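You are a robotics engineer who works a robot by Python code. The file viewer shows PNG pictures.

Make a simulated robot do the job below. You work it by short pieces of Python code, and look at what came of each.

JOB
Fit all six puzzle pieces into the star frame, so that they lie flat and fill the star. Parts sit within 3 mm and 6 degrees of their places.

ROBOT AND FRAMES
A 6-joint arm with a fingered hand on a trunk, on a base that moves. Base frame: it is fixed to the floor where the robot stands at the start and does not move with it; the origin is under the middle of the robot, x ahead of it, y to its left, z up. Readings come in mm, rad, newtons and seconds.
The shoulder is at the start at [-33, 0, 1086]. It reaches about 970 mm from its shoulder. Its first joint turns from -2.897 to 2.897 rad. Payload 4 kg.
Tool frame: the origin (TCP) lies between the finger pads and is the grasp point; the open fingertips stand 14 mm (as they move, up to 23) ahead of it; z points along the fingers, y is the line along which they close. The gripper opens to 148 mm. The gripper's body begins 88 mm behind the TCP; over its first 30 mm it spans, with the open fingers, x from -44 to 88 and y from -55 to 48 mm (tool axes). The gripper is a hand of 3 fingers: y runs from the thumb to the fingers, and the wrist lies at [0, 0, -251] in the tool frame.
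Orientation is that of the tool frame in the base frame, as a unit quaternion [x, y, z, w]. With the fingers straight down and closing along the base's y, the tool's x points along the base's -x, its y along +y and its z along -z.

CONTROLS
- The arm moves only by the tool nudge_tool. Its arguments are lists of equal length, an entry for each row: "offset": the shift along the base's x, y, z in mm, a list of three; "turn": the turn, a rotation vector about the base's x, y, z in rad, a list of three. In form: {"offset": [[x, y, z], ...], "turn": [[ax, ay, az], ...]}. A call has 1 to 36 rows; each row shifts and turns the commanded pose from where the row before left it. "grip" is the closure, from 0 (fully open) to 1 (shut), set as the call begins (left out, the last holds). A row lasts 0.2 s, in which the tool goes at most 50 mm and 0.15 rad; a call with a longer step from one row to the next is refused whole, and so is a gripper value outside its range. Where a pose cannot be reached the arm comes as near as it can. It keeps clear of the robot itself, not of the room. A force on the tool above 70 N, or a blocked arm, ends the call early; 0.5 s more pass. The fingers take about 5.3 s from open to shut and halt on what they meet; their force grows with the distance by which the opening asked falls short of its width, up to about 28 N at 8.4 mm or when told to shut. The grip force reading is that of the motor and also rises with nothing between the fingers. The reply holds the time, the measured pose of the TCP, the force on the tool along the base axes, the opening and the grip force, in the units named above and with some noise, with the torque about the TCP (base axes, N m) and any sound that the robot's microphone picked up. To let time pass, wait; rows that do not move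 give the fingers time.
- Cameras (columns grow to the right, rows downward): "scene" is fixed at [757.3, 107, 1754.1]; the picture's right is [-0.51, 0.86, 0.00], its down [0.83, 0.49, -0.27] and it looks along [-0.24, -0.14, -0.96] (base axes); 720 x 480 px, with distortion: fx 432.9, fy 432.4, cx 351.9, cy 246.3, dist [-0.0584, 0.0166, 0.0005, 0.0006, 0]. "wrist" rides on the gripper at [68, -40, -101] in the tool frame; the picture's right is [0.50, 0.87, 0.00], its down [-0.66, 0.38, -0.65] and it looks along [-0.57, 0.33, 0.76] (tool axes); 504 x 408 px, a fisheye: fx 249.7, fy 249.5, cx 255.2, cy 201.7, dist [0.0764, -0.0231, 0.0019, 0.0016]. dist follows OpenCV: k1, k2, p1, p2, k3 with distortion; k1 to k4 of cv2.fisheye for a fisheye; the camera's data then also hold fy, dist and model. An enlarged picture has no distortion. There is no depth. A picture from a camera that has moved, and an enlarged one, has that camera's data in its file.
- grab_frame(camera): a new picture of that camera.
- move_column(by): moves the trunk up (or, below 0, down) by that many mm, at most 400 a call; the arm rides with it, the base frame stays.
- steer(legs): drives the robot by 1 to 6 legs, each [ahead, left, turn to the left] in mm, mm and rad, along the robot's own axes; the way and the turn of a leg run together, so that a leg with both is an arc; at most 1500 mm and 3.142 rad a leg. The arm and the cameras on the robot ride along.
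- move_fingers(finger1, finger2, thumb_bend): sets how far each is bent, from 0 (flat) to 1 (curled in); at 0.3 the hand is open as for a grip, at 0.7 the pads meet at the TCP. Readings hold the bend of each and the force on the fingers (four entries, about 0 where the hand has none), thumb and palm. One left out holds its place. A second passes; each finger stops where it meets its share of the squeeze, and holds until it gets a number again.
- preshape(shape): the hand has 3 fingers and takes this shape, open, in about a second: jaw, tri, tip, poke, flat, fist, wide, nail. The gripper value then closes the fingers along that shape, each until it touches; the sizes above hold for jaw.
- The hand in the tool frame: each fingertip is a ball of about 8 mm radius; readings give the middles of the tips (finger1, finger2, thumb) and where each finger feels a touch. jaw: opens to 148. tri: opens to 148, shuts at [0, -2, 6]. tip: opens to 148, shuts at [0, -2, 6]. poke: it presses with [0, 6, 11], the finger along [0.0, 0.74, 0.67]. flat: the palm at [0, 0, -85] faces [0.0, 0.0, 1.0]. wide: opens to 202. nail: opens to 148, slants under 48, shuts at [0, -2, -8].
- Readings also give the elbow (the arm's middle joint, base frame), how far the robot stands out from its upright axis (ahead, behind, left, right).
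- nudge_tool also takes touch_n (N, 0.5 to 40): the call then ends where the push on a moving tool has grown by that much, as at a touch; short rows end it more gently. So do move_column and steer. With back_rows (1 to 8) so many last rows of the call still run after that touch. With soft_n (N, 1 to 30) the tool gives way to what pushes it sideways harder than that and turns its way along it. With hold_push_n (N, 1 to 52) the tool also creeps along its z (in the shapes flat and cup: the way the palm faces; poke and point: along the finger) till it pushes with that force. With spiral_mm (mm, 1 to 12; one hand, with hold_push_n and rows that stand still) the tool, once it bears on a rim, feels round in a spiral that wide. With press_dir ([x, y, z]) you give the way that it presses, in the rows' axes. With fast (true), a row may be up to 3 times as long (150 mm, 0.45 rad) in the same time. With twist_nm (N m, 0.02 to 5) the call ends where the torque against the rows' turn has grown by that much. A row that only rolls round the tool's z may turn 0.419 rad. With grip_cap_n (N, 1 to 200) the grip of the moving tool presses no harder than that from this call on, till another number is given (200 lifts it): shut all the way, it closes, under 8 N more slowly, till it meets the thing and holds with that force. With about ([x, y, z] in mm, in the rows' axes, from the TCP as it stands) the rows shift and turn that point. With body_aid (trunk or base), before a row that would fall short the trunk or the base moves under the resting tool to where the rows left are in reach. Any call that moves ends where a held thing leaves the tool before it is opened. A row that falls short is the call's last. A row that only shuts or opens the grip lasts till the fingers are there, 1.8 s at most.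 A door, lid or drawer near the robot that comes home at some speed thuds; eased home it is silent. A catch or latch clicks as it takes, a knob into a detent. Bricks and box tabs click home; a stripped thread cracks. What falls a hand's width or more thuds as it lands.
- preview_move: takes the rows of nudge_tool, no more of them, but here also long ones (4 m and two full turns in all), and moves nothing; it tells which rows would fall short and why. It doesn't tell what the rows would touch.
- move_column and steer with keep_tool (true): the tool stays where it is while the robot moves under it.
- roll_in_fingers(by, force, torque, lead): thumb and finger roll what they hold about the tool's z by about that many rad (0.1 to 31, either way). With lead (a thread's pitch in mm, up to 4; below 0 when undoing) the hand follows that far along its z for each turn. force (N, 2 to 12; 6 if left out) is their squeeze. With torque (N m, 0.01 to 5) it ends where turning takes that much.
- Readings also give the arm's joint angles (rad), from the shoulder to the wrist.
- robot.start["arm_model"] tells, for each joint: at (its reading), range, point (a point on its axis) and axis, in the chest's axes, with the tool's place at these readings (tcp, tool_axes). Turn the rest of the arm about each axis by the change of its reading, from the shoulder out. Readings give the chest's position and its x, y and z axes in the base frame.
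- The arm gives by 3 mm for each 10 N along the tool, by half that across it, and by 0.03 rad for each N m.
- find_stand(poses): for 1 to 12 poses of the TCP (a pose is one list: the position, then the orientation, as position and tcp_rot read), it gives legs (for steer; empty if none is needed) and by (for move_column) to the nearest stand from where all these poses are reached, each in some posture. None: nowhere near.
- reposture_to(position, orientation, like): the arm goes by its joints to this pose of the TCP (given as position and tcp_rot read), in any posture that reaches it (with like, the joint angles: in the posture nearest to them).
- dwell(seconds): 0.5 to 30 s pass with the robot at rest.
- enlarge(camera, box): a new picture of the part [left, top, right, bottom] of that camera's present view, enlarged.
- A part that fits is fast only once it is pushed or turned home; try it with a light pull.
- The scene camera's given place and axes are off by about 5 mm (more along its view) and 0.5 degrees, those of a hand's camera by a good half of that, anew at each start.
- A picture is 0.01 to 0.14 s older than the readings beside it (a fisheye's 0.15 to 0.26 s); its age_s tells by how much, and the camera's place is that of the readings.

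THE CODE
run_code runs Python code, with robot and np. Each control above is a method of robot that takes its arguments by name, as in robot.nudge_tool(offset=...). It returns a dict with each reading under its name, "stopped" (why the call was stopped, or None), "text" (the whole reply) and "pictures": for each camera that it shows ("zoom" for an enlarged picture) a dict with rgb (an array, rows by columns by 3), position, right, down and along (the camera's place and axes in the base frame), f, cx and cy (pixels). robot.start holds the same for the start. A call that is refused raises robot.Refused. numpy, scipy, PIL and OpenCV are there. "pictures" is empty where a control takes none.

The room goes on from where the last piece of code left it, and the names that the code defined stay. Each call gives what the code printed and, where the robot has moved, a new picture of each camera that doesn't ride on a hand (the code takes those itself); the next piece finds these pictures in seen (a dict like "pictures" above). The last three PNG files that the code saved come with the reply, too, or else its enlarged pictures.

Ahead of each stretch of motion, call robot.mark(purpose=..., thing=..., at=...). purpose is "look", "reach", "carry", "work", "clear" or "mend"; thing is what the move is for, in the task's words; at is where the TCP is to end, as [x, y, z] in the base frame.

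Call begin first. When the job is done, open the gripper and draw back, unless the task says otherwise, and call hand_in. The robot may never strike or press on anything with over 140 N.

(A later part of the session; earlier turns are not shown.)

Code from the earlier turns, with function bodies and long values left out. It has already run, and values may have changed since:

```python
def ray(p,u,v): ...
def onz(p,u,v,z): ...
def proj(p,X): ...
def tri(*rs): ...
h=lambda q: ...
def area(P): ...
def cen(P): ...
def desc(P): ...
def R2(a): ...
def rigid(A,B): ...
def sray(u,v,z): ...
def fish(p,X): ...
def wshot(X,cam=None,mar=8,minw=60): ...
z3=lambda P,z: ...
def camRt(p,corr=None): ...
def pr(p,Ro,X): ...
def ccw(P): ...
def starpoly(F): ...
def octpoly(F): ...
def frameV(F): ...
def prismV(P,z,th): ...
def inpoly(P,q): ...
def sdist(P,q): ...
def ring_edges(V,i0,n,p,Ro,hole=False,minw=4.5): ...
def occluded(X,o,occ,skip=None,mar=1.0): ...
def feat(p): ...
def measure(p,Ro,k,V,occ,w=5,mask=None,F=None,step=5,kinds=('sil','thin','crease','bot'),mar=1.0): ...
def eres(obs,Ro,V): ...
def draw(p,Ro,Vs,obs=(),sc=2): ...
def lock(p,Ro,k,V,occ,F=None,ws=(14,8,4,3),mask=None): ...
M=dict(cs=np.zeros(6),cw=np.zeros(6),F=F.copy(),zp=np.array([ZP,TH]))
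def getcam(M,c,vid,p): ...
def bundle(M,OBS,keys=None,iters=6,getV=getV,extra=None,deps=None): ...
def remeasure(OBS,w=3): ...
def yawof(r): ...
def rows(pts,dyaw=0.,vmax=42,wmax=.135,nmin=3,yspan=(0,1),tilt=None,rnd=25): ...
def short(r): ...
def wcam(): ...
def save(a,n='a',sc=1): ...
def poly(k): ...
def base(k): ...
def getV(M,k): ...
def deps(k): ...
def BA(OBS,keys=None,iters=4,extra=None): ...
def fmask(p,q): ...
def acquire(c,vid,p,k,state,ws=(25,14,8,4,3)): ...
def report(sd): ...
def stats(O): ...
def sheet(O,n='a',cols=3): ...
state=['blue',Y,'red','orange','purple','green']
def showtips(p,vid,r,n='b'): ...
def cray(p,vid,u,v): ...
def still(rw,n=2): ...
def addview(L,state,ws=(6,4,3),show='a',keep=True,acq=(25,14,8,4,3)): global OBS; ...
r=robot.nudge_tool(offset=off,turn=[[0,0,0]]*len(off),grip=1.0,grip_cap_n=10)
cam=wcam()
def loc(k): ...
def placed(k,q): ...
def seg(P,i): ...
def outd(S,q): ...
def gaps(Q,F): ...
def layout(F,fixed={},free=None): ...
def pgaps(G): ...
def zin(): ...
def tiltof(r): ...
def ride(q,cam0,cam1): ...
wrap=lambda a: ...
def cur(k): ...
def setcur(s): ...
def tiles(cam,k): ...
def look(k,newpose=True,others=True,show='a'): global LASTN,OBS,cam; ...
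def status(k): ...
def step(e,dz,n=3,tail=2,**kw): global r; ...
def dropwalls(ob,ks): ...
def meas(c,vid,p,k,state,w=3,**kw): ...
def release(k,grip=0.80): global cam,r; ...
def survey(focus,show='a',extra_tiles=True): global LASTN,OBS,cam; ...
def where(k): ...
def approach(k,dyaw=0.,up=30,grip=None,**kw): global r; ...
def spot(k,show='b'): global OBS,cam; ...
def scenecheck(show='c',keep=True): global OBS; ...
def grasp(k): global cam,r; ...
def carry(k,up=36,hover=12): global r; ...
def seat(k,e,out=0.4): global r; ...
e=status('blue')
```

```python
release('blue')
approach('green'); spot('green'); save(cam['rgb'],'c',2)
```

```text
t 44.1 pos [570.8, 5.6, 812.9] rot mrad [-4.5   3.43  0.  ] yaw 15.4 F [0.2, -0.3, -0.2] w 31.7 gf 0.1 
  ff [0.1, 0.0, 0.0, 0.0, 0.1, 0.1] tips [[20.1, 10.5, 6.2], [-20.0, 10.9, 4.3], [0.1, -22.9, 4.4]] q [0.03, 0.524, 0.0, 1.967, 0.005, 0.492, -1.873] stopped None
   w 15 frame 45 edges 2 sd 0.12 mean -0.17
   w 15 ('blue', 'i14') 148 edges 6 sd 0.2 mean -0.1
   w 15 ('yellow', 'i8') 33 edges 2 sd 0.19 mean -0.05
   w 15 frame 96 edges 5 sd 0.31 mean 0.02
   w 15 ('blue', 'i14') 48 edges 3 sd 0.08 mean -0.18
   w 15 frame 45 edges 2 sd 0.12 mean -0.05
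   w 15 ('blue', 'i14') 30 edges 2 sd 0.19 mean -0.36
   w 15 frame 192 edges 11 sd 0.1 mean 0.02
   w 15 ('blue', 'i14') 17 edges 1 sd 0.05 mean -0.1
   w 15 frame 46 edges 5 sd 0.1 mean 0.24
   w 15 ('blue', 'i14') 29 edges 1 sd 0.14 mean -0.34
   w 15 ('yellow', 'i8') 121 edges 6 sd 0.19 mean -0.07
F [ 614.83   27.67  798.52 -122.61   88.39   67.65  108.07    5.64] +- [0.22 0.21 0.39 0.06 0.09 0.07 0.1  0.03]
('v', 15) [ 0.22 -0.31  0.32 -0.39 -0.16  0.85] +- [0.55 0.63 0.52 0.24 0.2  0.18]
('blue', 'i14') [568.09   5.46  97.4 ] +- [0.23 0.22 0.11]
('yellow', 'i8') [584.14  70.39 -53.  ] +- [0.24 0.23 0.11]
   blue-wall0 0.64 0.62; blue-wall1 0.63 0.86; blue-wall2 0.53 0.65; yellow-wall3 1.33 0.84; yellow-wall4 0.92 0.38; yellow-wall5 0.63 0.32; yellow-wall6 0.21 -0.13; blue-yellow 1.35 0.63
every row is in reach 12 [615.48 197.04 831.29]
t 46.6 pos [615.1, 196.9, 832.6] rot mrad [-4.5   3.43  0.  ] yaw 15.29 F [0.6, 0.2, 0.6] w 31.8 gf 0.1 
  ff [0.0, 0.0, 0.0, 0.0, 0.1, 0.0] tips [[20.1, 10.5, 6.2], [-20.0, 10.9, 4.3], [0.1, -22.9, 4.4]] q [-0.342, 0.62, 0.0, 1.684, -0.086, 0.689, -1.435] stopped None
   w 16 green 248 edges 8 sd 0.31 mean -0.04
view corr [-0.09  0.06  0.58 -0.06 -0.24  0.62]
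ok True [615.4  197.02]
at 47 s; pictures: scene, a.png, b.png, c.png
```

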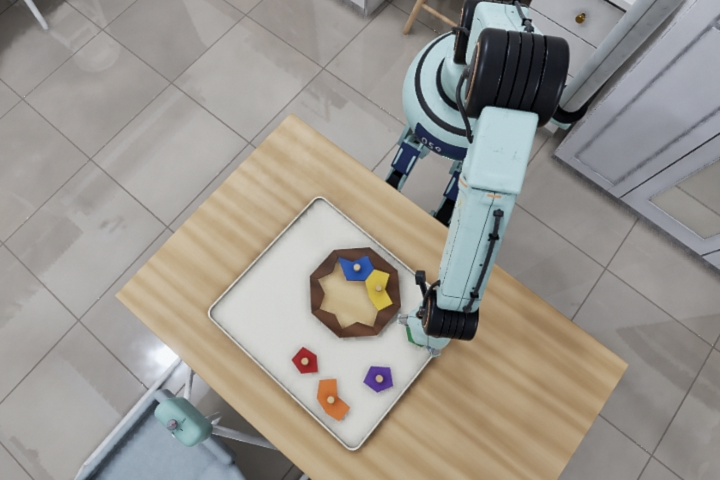

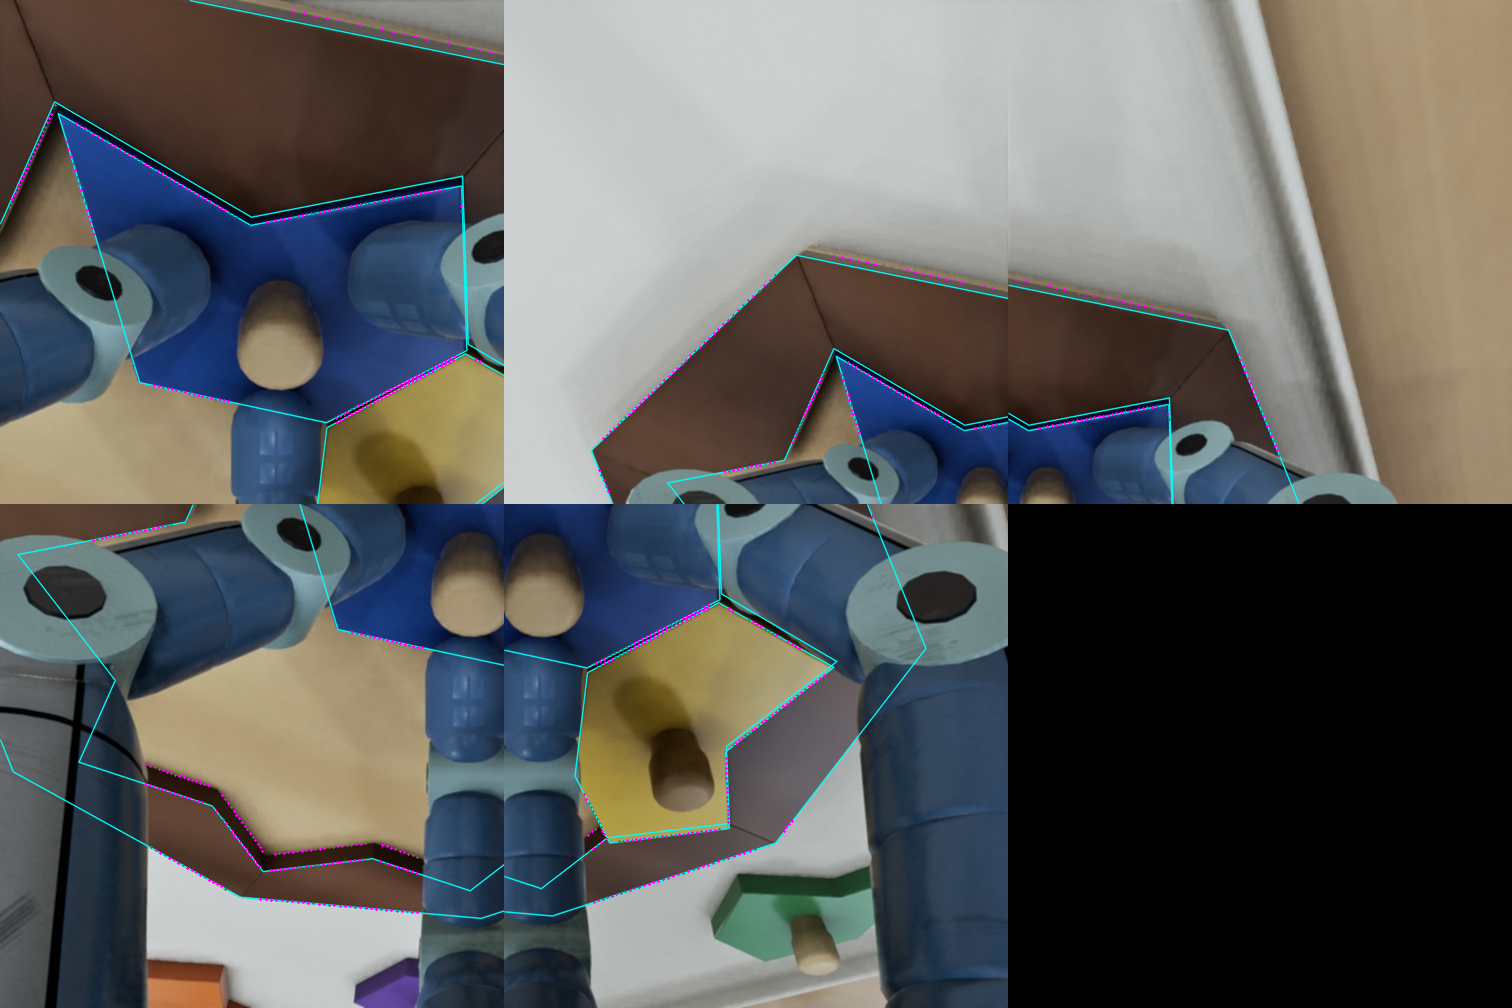

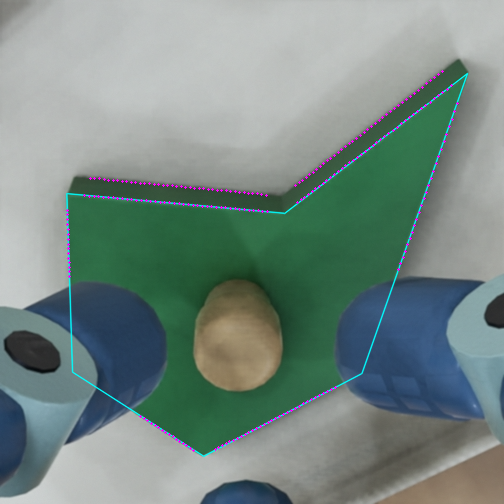

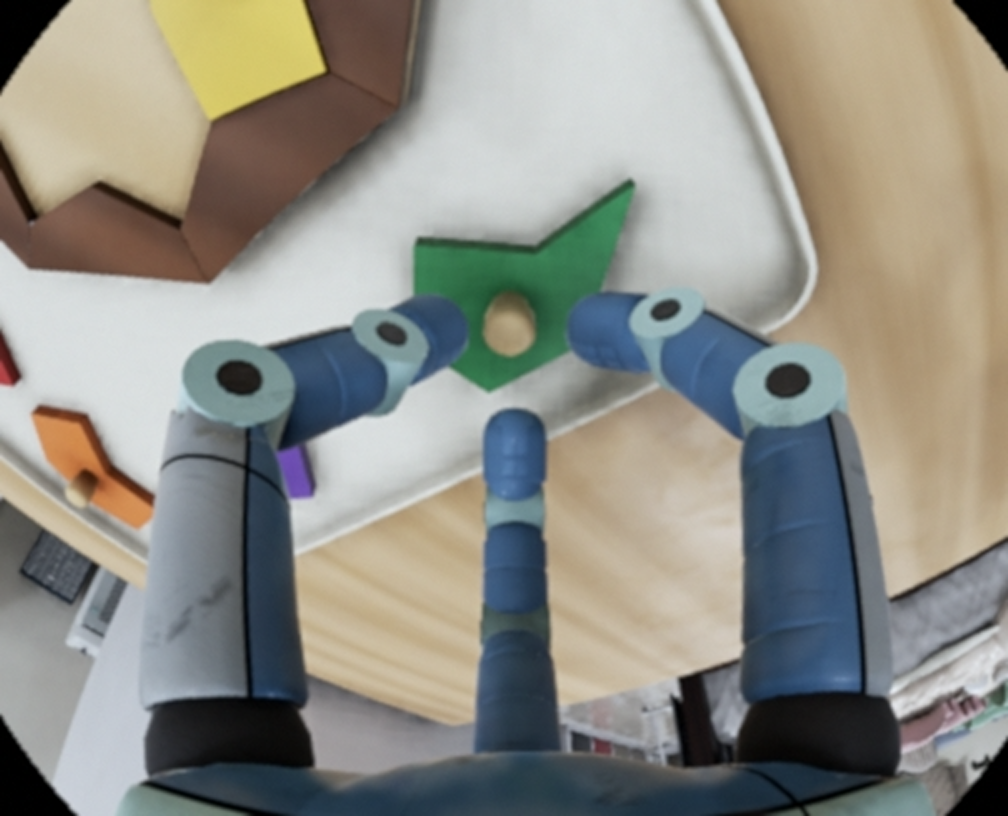

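```python
scenecheck()
grasp('green')
assert 10<r['grip_width']<15 and min(np.array(r['finger forces'])[[0,1,4]])>5
carry('green',up=38)
look('green'); e=status('green')
```

```text
s None frame 262 edges 13 sd 0.29 mean -0.02
   s None ('blue', 'i14') 80 edges 5 sd 0.56 mean 0.2
   s None ('yellow', 'i8') 85 edges 6 sd 0.77 mean -0.24
to go [  2.35   0.12 -24.32] by tcp [0.3  0.12]
t 47.9 pos [618.3, 197.4, 808.6] rot mrad [-4.5   3.43  0.  ] yaw 15.4 F [0.2, -0.7, -0.8] w 31.8 gf 0.1 
  ff [0.0, 0.0, 0.0, 0.0, 0.0, 0.0] tips [[20.1, 10.5, 6.2], [-20.0, 10.9, 4.3], [0.1, -22.9, 4.4]] q [-0.339, 0.67, 0.0, 1.674, -0.089, 0.651, -1.433] stopped None
t 50.3 pos [618.1, 197.3, 808.7] rot mrad [-4.5   3.43  0.  ] yaw 15.4 F [0.4, -1.0, -1.2] w 11.9 gf 10.3 
  ff [8.6, 8.7, 0.0, 0.1, 8.4, 0.0] tips [[9.3, 5.6, 5.5], [-11.0, 5.8, 5.3], [0.4, -12.9, 5.1]] q [-0.339, 0.668, 0.0, 1.674, -0.089, 0.651, -1.433] stopped None
   w 17 ('green', 'h17') 214 edges 8 sd 0.22 mean 0.03
('green', 'h17') [615.77 195.1   -1.28 795.17   0.09  -0.27] +- [0.07 0.05 0.09 0.11 0.22 0.2 ]
expected [615.6  195.86 796.53]
every row is in reach 14 [620.54 -23.09 825.77]
t 53.2 pos [619.9, -24.5, 826.5] rot mrad [0.15 6.32 0.  ] yaw 34.19 F [0.0, 0.5, 0.1] w 12.0 gf 9.8 
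  ff [9.4, 8.7, 0.0, 0.1, 8.0, 0.1] tips [[10.8, 5.9, 5.1], [-11.0, 5.8, 5.3], [0.4, -12.9, 5.1]] q [0.086, 0.579, 0.0, 1.784, 0.021, 0.621, -2.271] stopped None
   w 18 ('green', 'h18') 212 edges 8 sd 0.2 mean 0.04
   w 18 frame 36 edges 4 sd 0.25 mean -0.11
   w 18 ('blue', 'i14') 10 edges 1 sd 0.13 mean 0.25
   w 18 ('yellow', 'i8') 30 edges 2 sd 0.2 mean 0.1
   w 18 frame 51 edges 2 sd 0.07 mean -0.02
   w 18 frame 79 edges 3 sd 0.14 mean 0.06
   w 18 ('blue', 'i14') 54 edges 3 sd 0.23 mean -0.14
   w 18 frame 126 edges 8 sd 0.33 mean -0.06
   w 18 frame 56 edges 4 sd 0.08 mean 0.09
   w 18 ('blue', 'i14') 15 edges 1 sd 0.04 mean 0.11
   w 18 ('yellow', 'i8') 88 edges 6 sd 0.23 mean 0.03
cw [-1.49  1.86 -0.52 -2.09 -1.21  4.76] +- [0.38 0.71 0.77 0.2  0.3  0.36]
F [ 614.87   27.73  798.52 -122.61   88.38   67.65  108.07    5.63] +- [0.2  0.19 0.39 0.05 0.08 0.06 0.09 0.03]
zp [793.29   7.35] +- [0.38 0.02]
('v', 18) [ 0.85  1.2  -0.4   0.53 -0.12 -0.54] +- [0.6  0.67 0.58 0.23 0.2  0.18]
('green', 'h18') [616.66 -25.59  18.03 811.92   0.36   0.14] +- [0.22 0.23 0.14 0.45 0.23 0.34]
('blue', 'i14') [568.15   5.5   97.35] +- [0.2 0.2 0.1]
('yellow', 'i8') [584.17  70.47 -53.  ] +- [0.21 0.21 0.11]
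   green-wall13 2.43 2.07; green-wall14 0.13 -0.34; green-wall15 0.86 0.63; green-blue -0.16 0.22
target [618.26 -25.22  17.57] nominal [618.4  -25.27  17.65] to go [ 1.61  0.33 -0.46] height over seat [11.45 11.64 11.67 11.86 11.8  11.59]
at 53 s; pictures: scene, c.png, b.png, a.png
```

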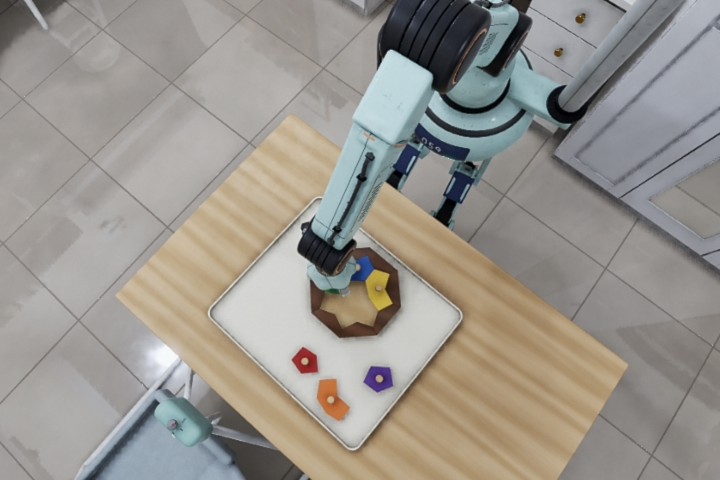

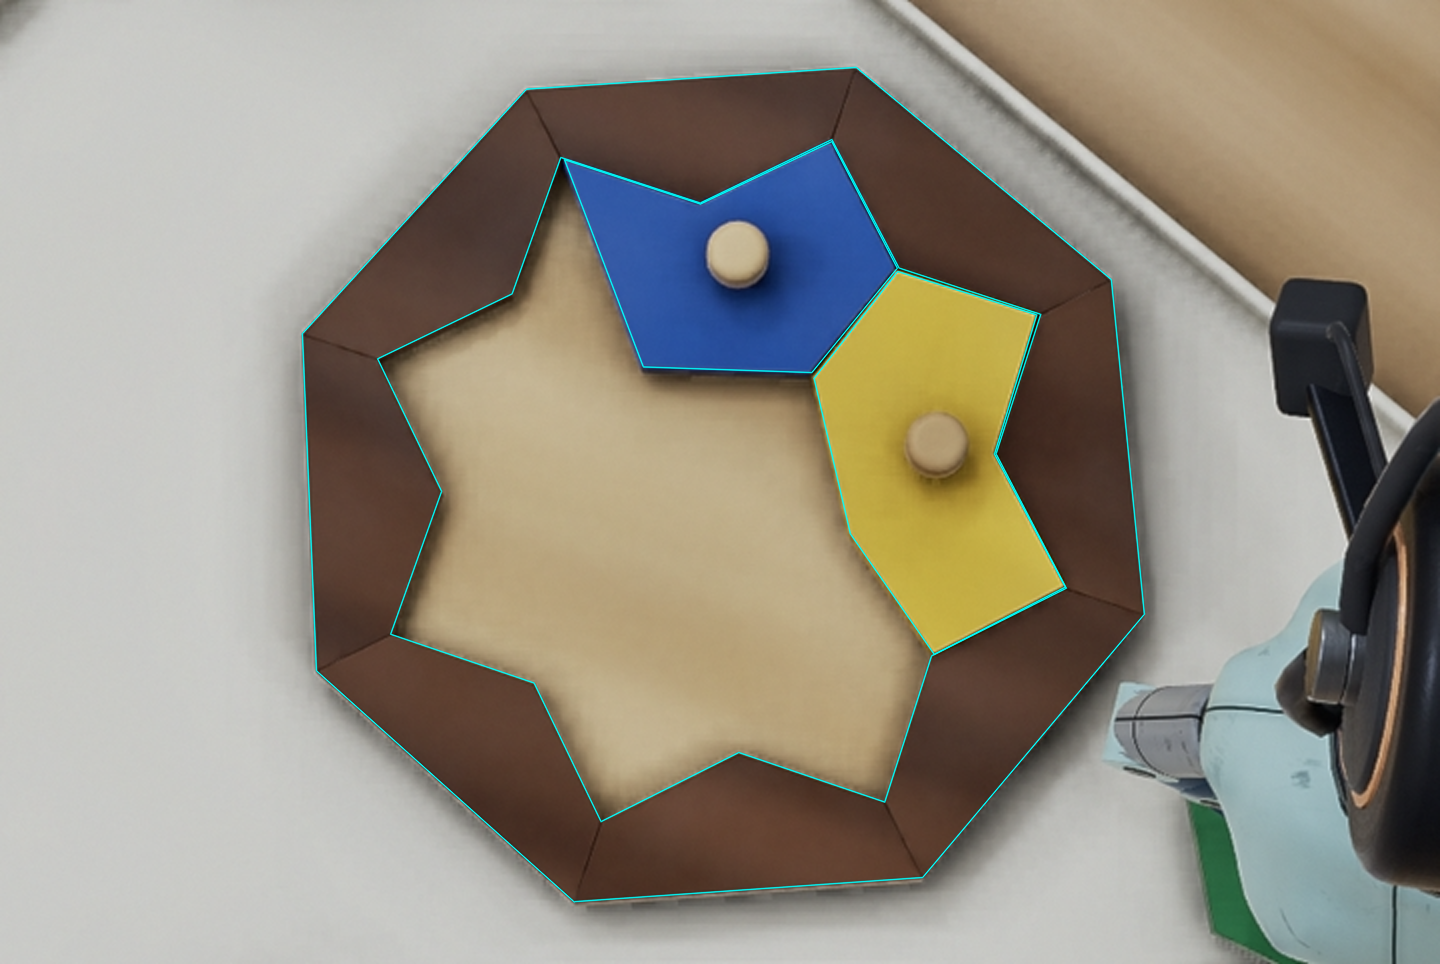

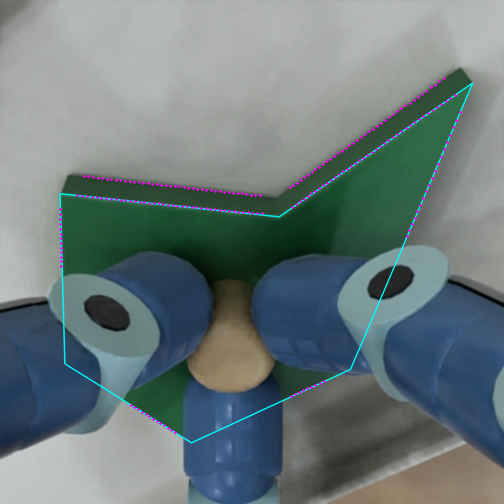

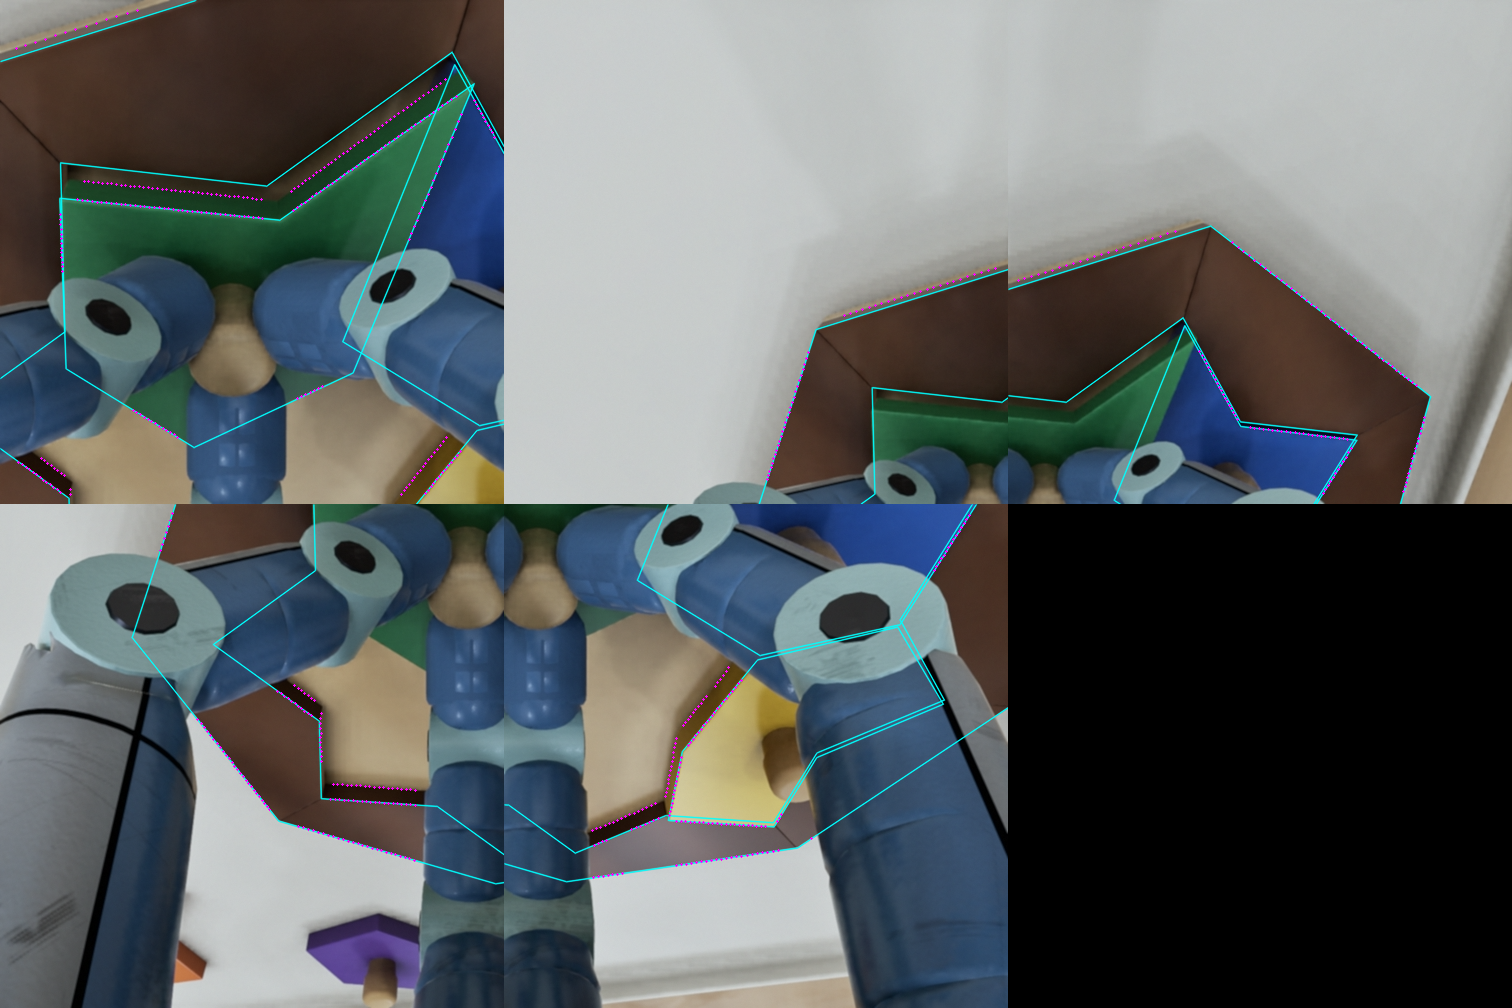

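```python
def mingap(k):
    Q={base(s):placed(base(s),M[s]) for s in state if isinstance(s,tuple) and s[1].startswith('i') and base(s)!=k}
    V=getV(M,cur(k)); Q[k]=V[len(V)//2:,:2]
    return min(b.min() for a,b in gaps(Q,M['F']).items() if k in a)
def height(k):
    V=getV(M,cur(k)); return V[len(V)//2:,2].min()-(M['F'][2]-M['F'][7])
step(e,8.6-height('green'))
look('green'); e=status('green')
if mingap('green')>0.15 and np.linalg.norm(e[:2])<0.9:
    seat('green',e*[.8,.8,1]); look('green'); e=status('green')
```

```text
t 54.3 pos [620.8, -23.8, 822.3] rot mrad [0.15 6.32 0.  ] yaw 34.19 F [0.1, -0.1, -0.6] w 12.0 gf 10.3 
  ff [9.3, 8.8, 0.0, 0.1, 8.2, 0.0] tips [[10.8, 5.9, 5.1], [-11.0, 5.8, 5.3], [0.4, -12.9, 5.1]] q [0.084, 0.59, 0.0, 1.775, 0.021, 0.62, -2.265] stopped None
  asked [ 1.61  0.33 -2.85] moved [ 0.9  0.7 -4.2]
   w 19 ('green', 'h19') 213 edges 8 sd 0.19 mean 0.04
   w 19 frame 34 edges 3 sd 0.16 mean -0.18
   w 19 ('blue', 'i14') 10 edges 1 sd 0.17 mean 0.1
   w 19 ('yellow', 'i8') 24 edges 2 sd 0.28 mean 0.4
   w 19 frame 49 edges 2 sd 0.03 mean -0.04
   w 19 frame 81 edges 3 sd 0.12 mean 0.07
   w 19 ('blue', 'i14') 59 edges 3 sd 0.16 mean -0.1
   w 19 frame 128 edges 8 sd 0.31 mean -0.04
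   w 19 frame 55 edges 3 sd 0.08 mean 0.1
   w 19 ('blue', 'i14') 18 edges 1 sd 0.03 mean 0.1
   w 19 ('yellow', 'i8') 90 edges 6 sd 0.21 mean 0.03
cw [-1.34  1.94 -0.49 -2.   -1.27  4.78] +- [0.37 0.71 0.77 0.19 0.29 0.36]
F [ 614.88   27.84  798.53 -122.61   88.37   67.65  108.06    5.63] +- [0.19 0.18 0.39 0.05 0.08 0.06 0.09 0.03]
zp [793.29   7.36] +- [0.38 0.02]
('v', 19) [ 1.52  0.75  0.34  0.34 -1.31  0.22] +- [0.58 0.63 0.56 0.21 0.19 0.16]
('green', 'h19') [618.97 -24.26  18.05 808.09   0.5    0.32] +- [0.21 0.23 0.14 0.45 0.22 0.33]
('blue', 'i14') [568.16   5.59  97.32] +- [0.19 0.19 0.09]
('yellow', 'i8') [584.16  70.59 -53.  ] +- [0.21 0.2  0.11]
   green-wall13 1.16 0.80; green-wall14 2.42 1.95; green-wall15 1.58 1.33; green-blue 0.85 1.25
target [618.27 -25.11  17.57] nominal [618.4  -25.16  17.66] to go [-0.67 -0.91 -0.48] height over seat [7.46 7.8  7.93 8.12 7.95 7.62]
at 54 s; pictures: scene, a.png
```

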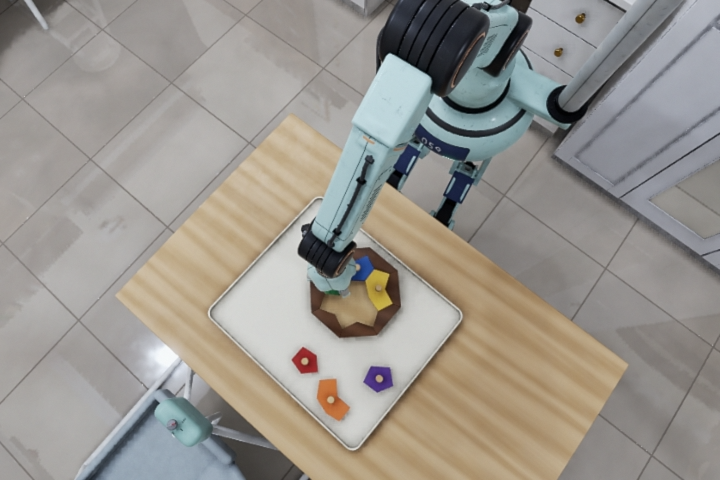

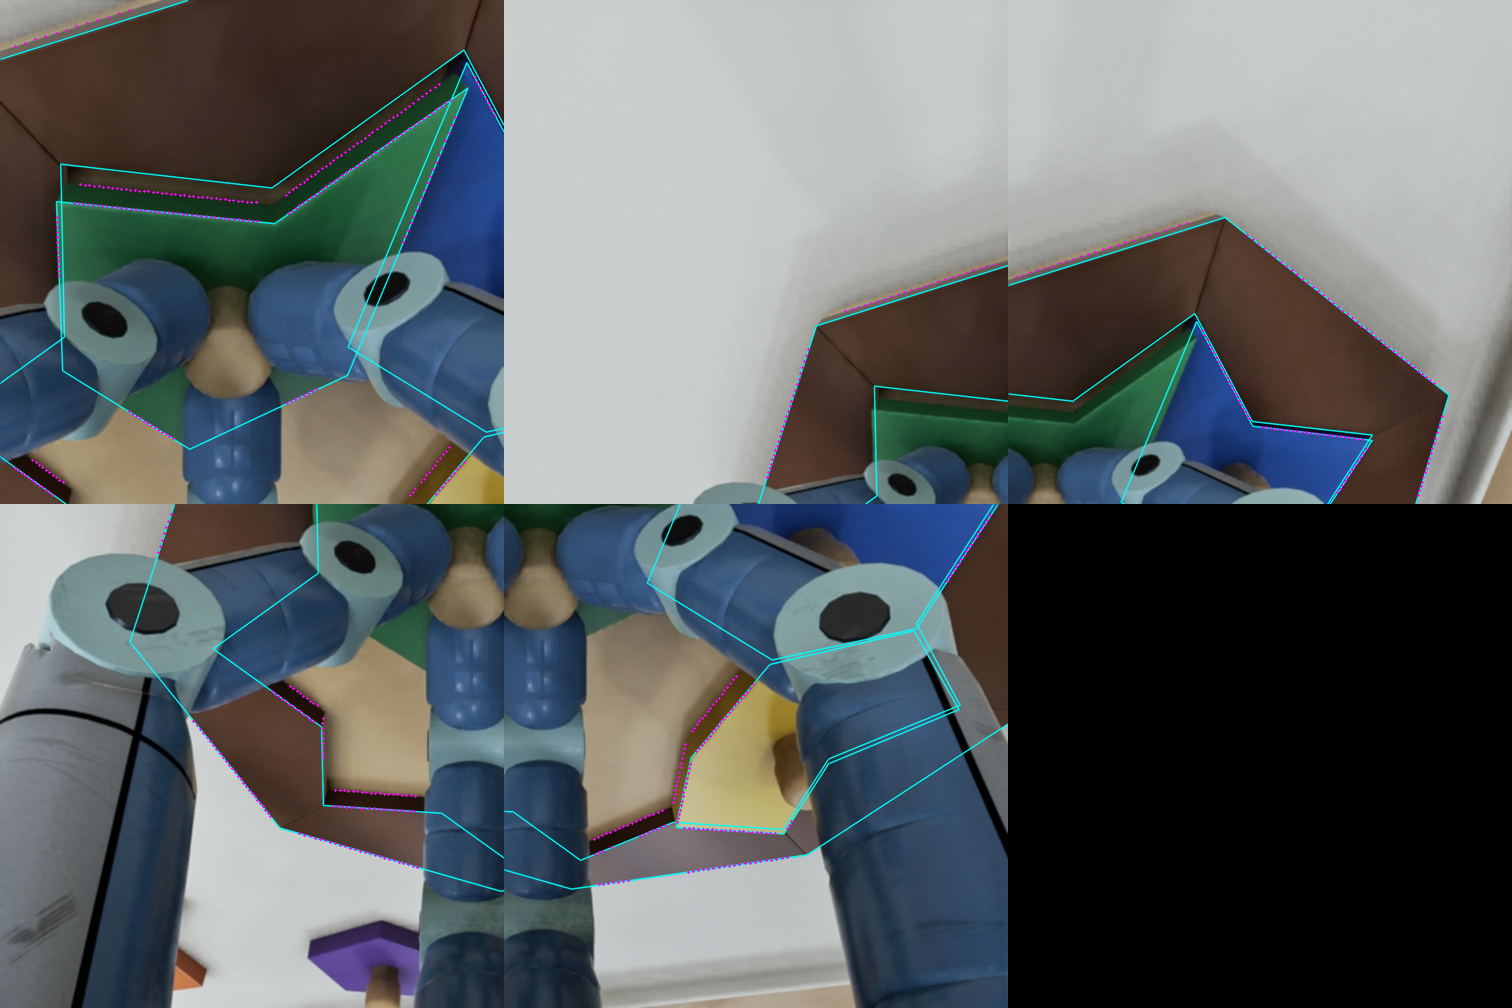

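```python
def seat2(k,early,late,dth):
    global r
    V=getV(M,cur(k)); hgt=V[len(V)//2:,2].mean()-(M['F'][2]-M['F'][7])
    dz=-(hgt-1.0-1.2)/4; e=early;u=late
    off=[[e[0]*.7,e[1]*.7,-.4],[e[0]*.3,e[1]*.3,-.8],[0,0,dz],[0,0,dz]]+[[u[0]/2,u[1]/2,dz]]*2+[[0,0,-.5]]*7
    tn=[[0,0,dth*.7],[0,0,dth*.3]]+[[0,0,0]]*11
    p=np.array(r['position']); r=robot.nudge_tool(offset=off,turn=tn,touch_n=2.5); short(r); print('  asked',np.add(e[:2],u[:2]),-hgt,'moved',r['position']-p)
seat2('green',[0,0],e[:2]+[0,-.3],e[2])
look('green'); e=status('green')
```

```text
t 56.2 pos [621.1, -23.6, 818.4] rot mrad [-1.74  5.74  0.  ] yaw 33.72 F [-1.0, 0.5, -0.4] w 11.9 gf 9.8 
  ff [9.2, 9.3, 0.0, 0.1, 7.7, 0.0] tips [[9.9, 7.1, 5.2], [-11.1, 7.9, 5.8], [0.4, -12.9, 5.1]] q [0.086, 0.6, 0.0, 1.775, 0.021, 0.611, -2.26] stopped stopped in row 7: the force on the tool changed by as much as was asked; the commanded pose now lies on the row's line, as far along as the tool got
  asked [-0.67 -1.21] -7.814187629847311 moved [ 0.3  0.2 -3.9]
   w 20 ('green', 'h20') 179 edges 7 sd 0.36 mean 0.09
   w 20 frame 29 edges 3 sd 0.09 mean 0.01
   w 20 ('yellow', 'i8') 13 edges 2 sd 0.23 mean 0.02
   w 20 frame 47 edges 2 sd 0.07 mean -0.09
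   w 20 frame 79 edges 3 sd 0.27 mean 0.14
   w 20 ('blue', 'i14') 58 edges 3 sd 0.45 mean -0.27
   w 20 frame 133 edges 8 sd 0.31 mean -0.07
   w 20 frame 57 edges 3 sd 0.1 mean 0.07
   w 20 ('blue', 'i14') 18 edges 1 sd 0.08 mean -0.03
   w 20 ('yellow', 'i8') 89 edges 6 sd 0.18 mean 0.04
cw [-1.32  1.97 -0.45 -1.95 -1.25  4.81] +- [0.36 0.7  0.76 0.18 0.29 0.35]
F [ 614.93   27.87  798.53 -122.6    88.37   67.65  108.06    5.62] +- [0.18 0.18 0.39 0.05 0.08 0.06 0.09 0.02]
zp [793.29   7.37] +- [0.38 0.02]
('v', 20) [-0.27  0.93  0.17  0.34 -0.23 -0.05] +- [0.57 0.66 0.55 0.21 0.18 0.16]
('green', 'h20') [619.05 -24.76  16.71 803.13  -0.3    0.62] +- [0.2  0.22 0.19 0.45 0.39 0.45]
('blue', 'i14') [568.19   5.63  97.28] +- [0.19 0.18 0.09]
('yellow', 'i8') [584.2   70.62 -53.01] +- [0.2  0.19 0.11]
   green-wall13 0.44 0.89; green-wall14 1.21 1.52; green-wall15 1.39 1.95; green-blue 1.45 0.52
target [618.31 -25.08  17.56] nominal [618.45 -25.13  17.67] to go [-0.66 -0.28  0.84] height over seat [2.87 3.09 3.5  2.9  2.48 2.5 ]
at 56 s; pictures: scene, a.png
```

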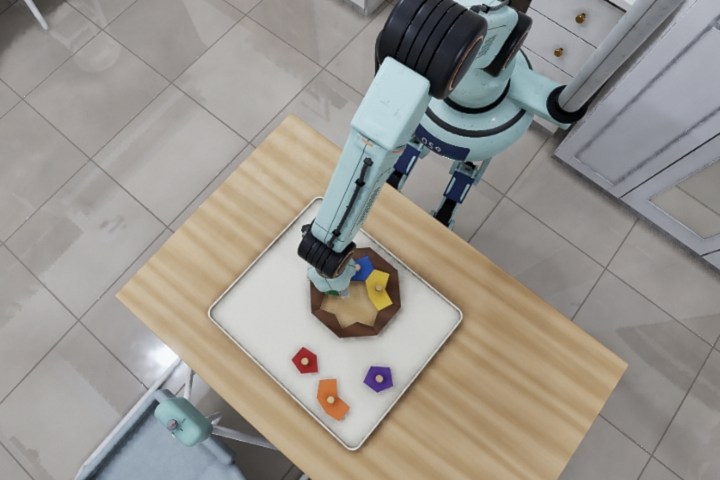

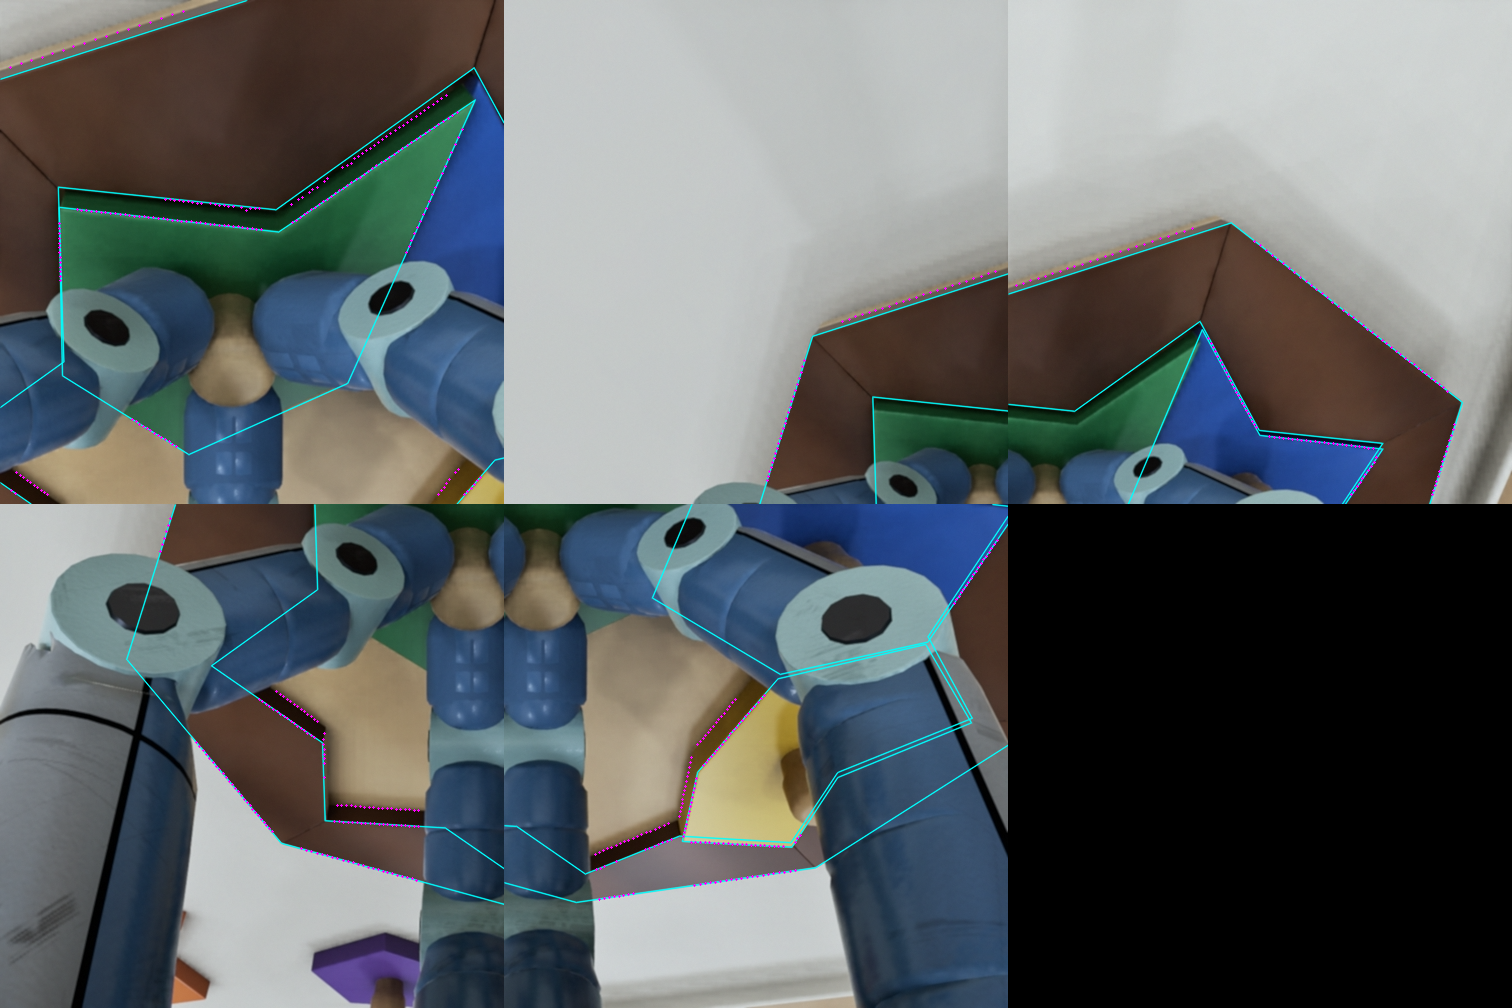

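```python
off=[[e[0]/3,(e[1]-.3)/3,-.6]]*3+[[0,0,-.5]]*6; tn=[[0,0,e[2]/3]]*3+[[0,0,0]]*6
p=np.array(r['position']); r=robot.nudge_tool(offset=off,turn=tn,touch_n=3); print(r['text']); print(r['position']-p)
look('green'); e=status('green')
save(LASTN[0][2]['rgb'],'b',2)
```

```text
time_s: 58.5
position: [619.3, -24.6, 816.5]
tcp_rot: [-0.294, 0.956, 0.0, -0.003]
contact_force: [0.0, 1.0, 0.8]
wrist_torque: [0.02, 0.03, 0.0]
grip_width: 12.4
grasp_force: 10.1
shape: jaw
bend: [0.68, 0.68, 0.66]
finger forces: [9.4, 9.3, 0.0, 0.0, 8.1, 0.0]
fingertips: [[10.1, 5.8, 5.1], [-10.3, 7.7, 5.3], [0.4, -12.9, 5.1]]
touch: [[5.6, 3.9, 6.4], [-6.3, 2.2, 5.7], [0.0, -7.9, 5.7]]
joint angles: [0.087, 0.604, 0.0, 1.775, 0.023, 0.606, -2.274]
elbow: [398.3, -2.7, 1328.9]
joints allow a turn about the tool's z of: [5.236, -0.698]
trunk travel left (down, up): [-239.0, 78.0]
robot x, y, heading: [141.4, 19.8, 0.002]
stands out: [530.0, 298.0, 354.0, 260.0]
chest position: [79.8, 17.7, 1090.5]
chest axes: [[0.9869, 0.0, -0.1615], [0.0, 1.0, 0.0], [0.1615, 0.0, 0.9869]]
stops so far: 1
stopped in row 9: the force on the tool changed by as much as was asked; the commanded pose now lies on the row's line, as far along as the tool got
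[-1.8 -1.  -1.9]
   w 21 ('green', 'h21') 132 edges 6 sd 0.13 mean -0.01
   w 21 frame 28 edges 2 sd 0.13 mean -0.03
   w 21 ('blue', 'i14') 23 edges 2 sd 0.52 mean -0.2
   w 21 ('yellow', 'i8') 16 edges 2 sd 0.2 mean -0.0
   w 21 frame 45 edges 2 sd 0.03 mean -0.08
   w 21 frame 76 edges 3 sd 0.3 mean 0.14
   w 21 ('blue', 'i14') 71 edges 4 sd 0.31 mean -0.2
   w 21 frame 139 edges 8 sd 0.31 mean -0.05
   w 21 frame 52 edges 3 sd 0.09 mean 0.02
   w 21 ('blue', 'i14') 36 edges 2 sd 0.17 mean 0.25
   w 21 ('yellow', 'i8') 90 edges 6 sd 0.16 mean 0.02
cw [-1.24  1.98 -0.51 -1.96 -1.23  4.75] +- [0.34 0.7  0.76 0.18 0.29 0.35]
F [ 614.9    27.87  798.52 -122.61   88.37   67.66  108.06    5.62] +- [0.18 0.17 0.39 0.05 0.08 0.06 0.09 0.02]
zp [793.29   7.38] +- [0.38 0.02]
('v', 21) [ 0.48  1.13 -1.79 -0.47  0.51 -0.66] +- [0.55 0.59 0.53 0.19 0.17 0.15]
('green', 'h21') [618.38 -26.24  17.37 801.05   0.18   0.15] +- [0.2  0.22 0.14 0.45 0.25 0.35]
('blue', 'i14') [568.15   5.63  97.2 ] +- [0.18 0.18 0.09]
('yellow', 'i8') [584.16  70.63 -53.02] +- [0.19 0.19 0.11]
   green-wall13 0.36 0.40; green-wall14 0.05 -0.04; green-wall15 -0.08 0.09; green-blue 1.78 1.57
target [618.26 -25.08  17.53] nominal [618.42 -25.13  17.66] to go [-0.1   1.13  0.16] height over seat [0.64 0.78 0.84 0.89 0.8  0.68]
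at 59 s; pictures: scene, a.png, b.png
```

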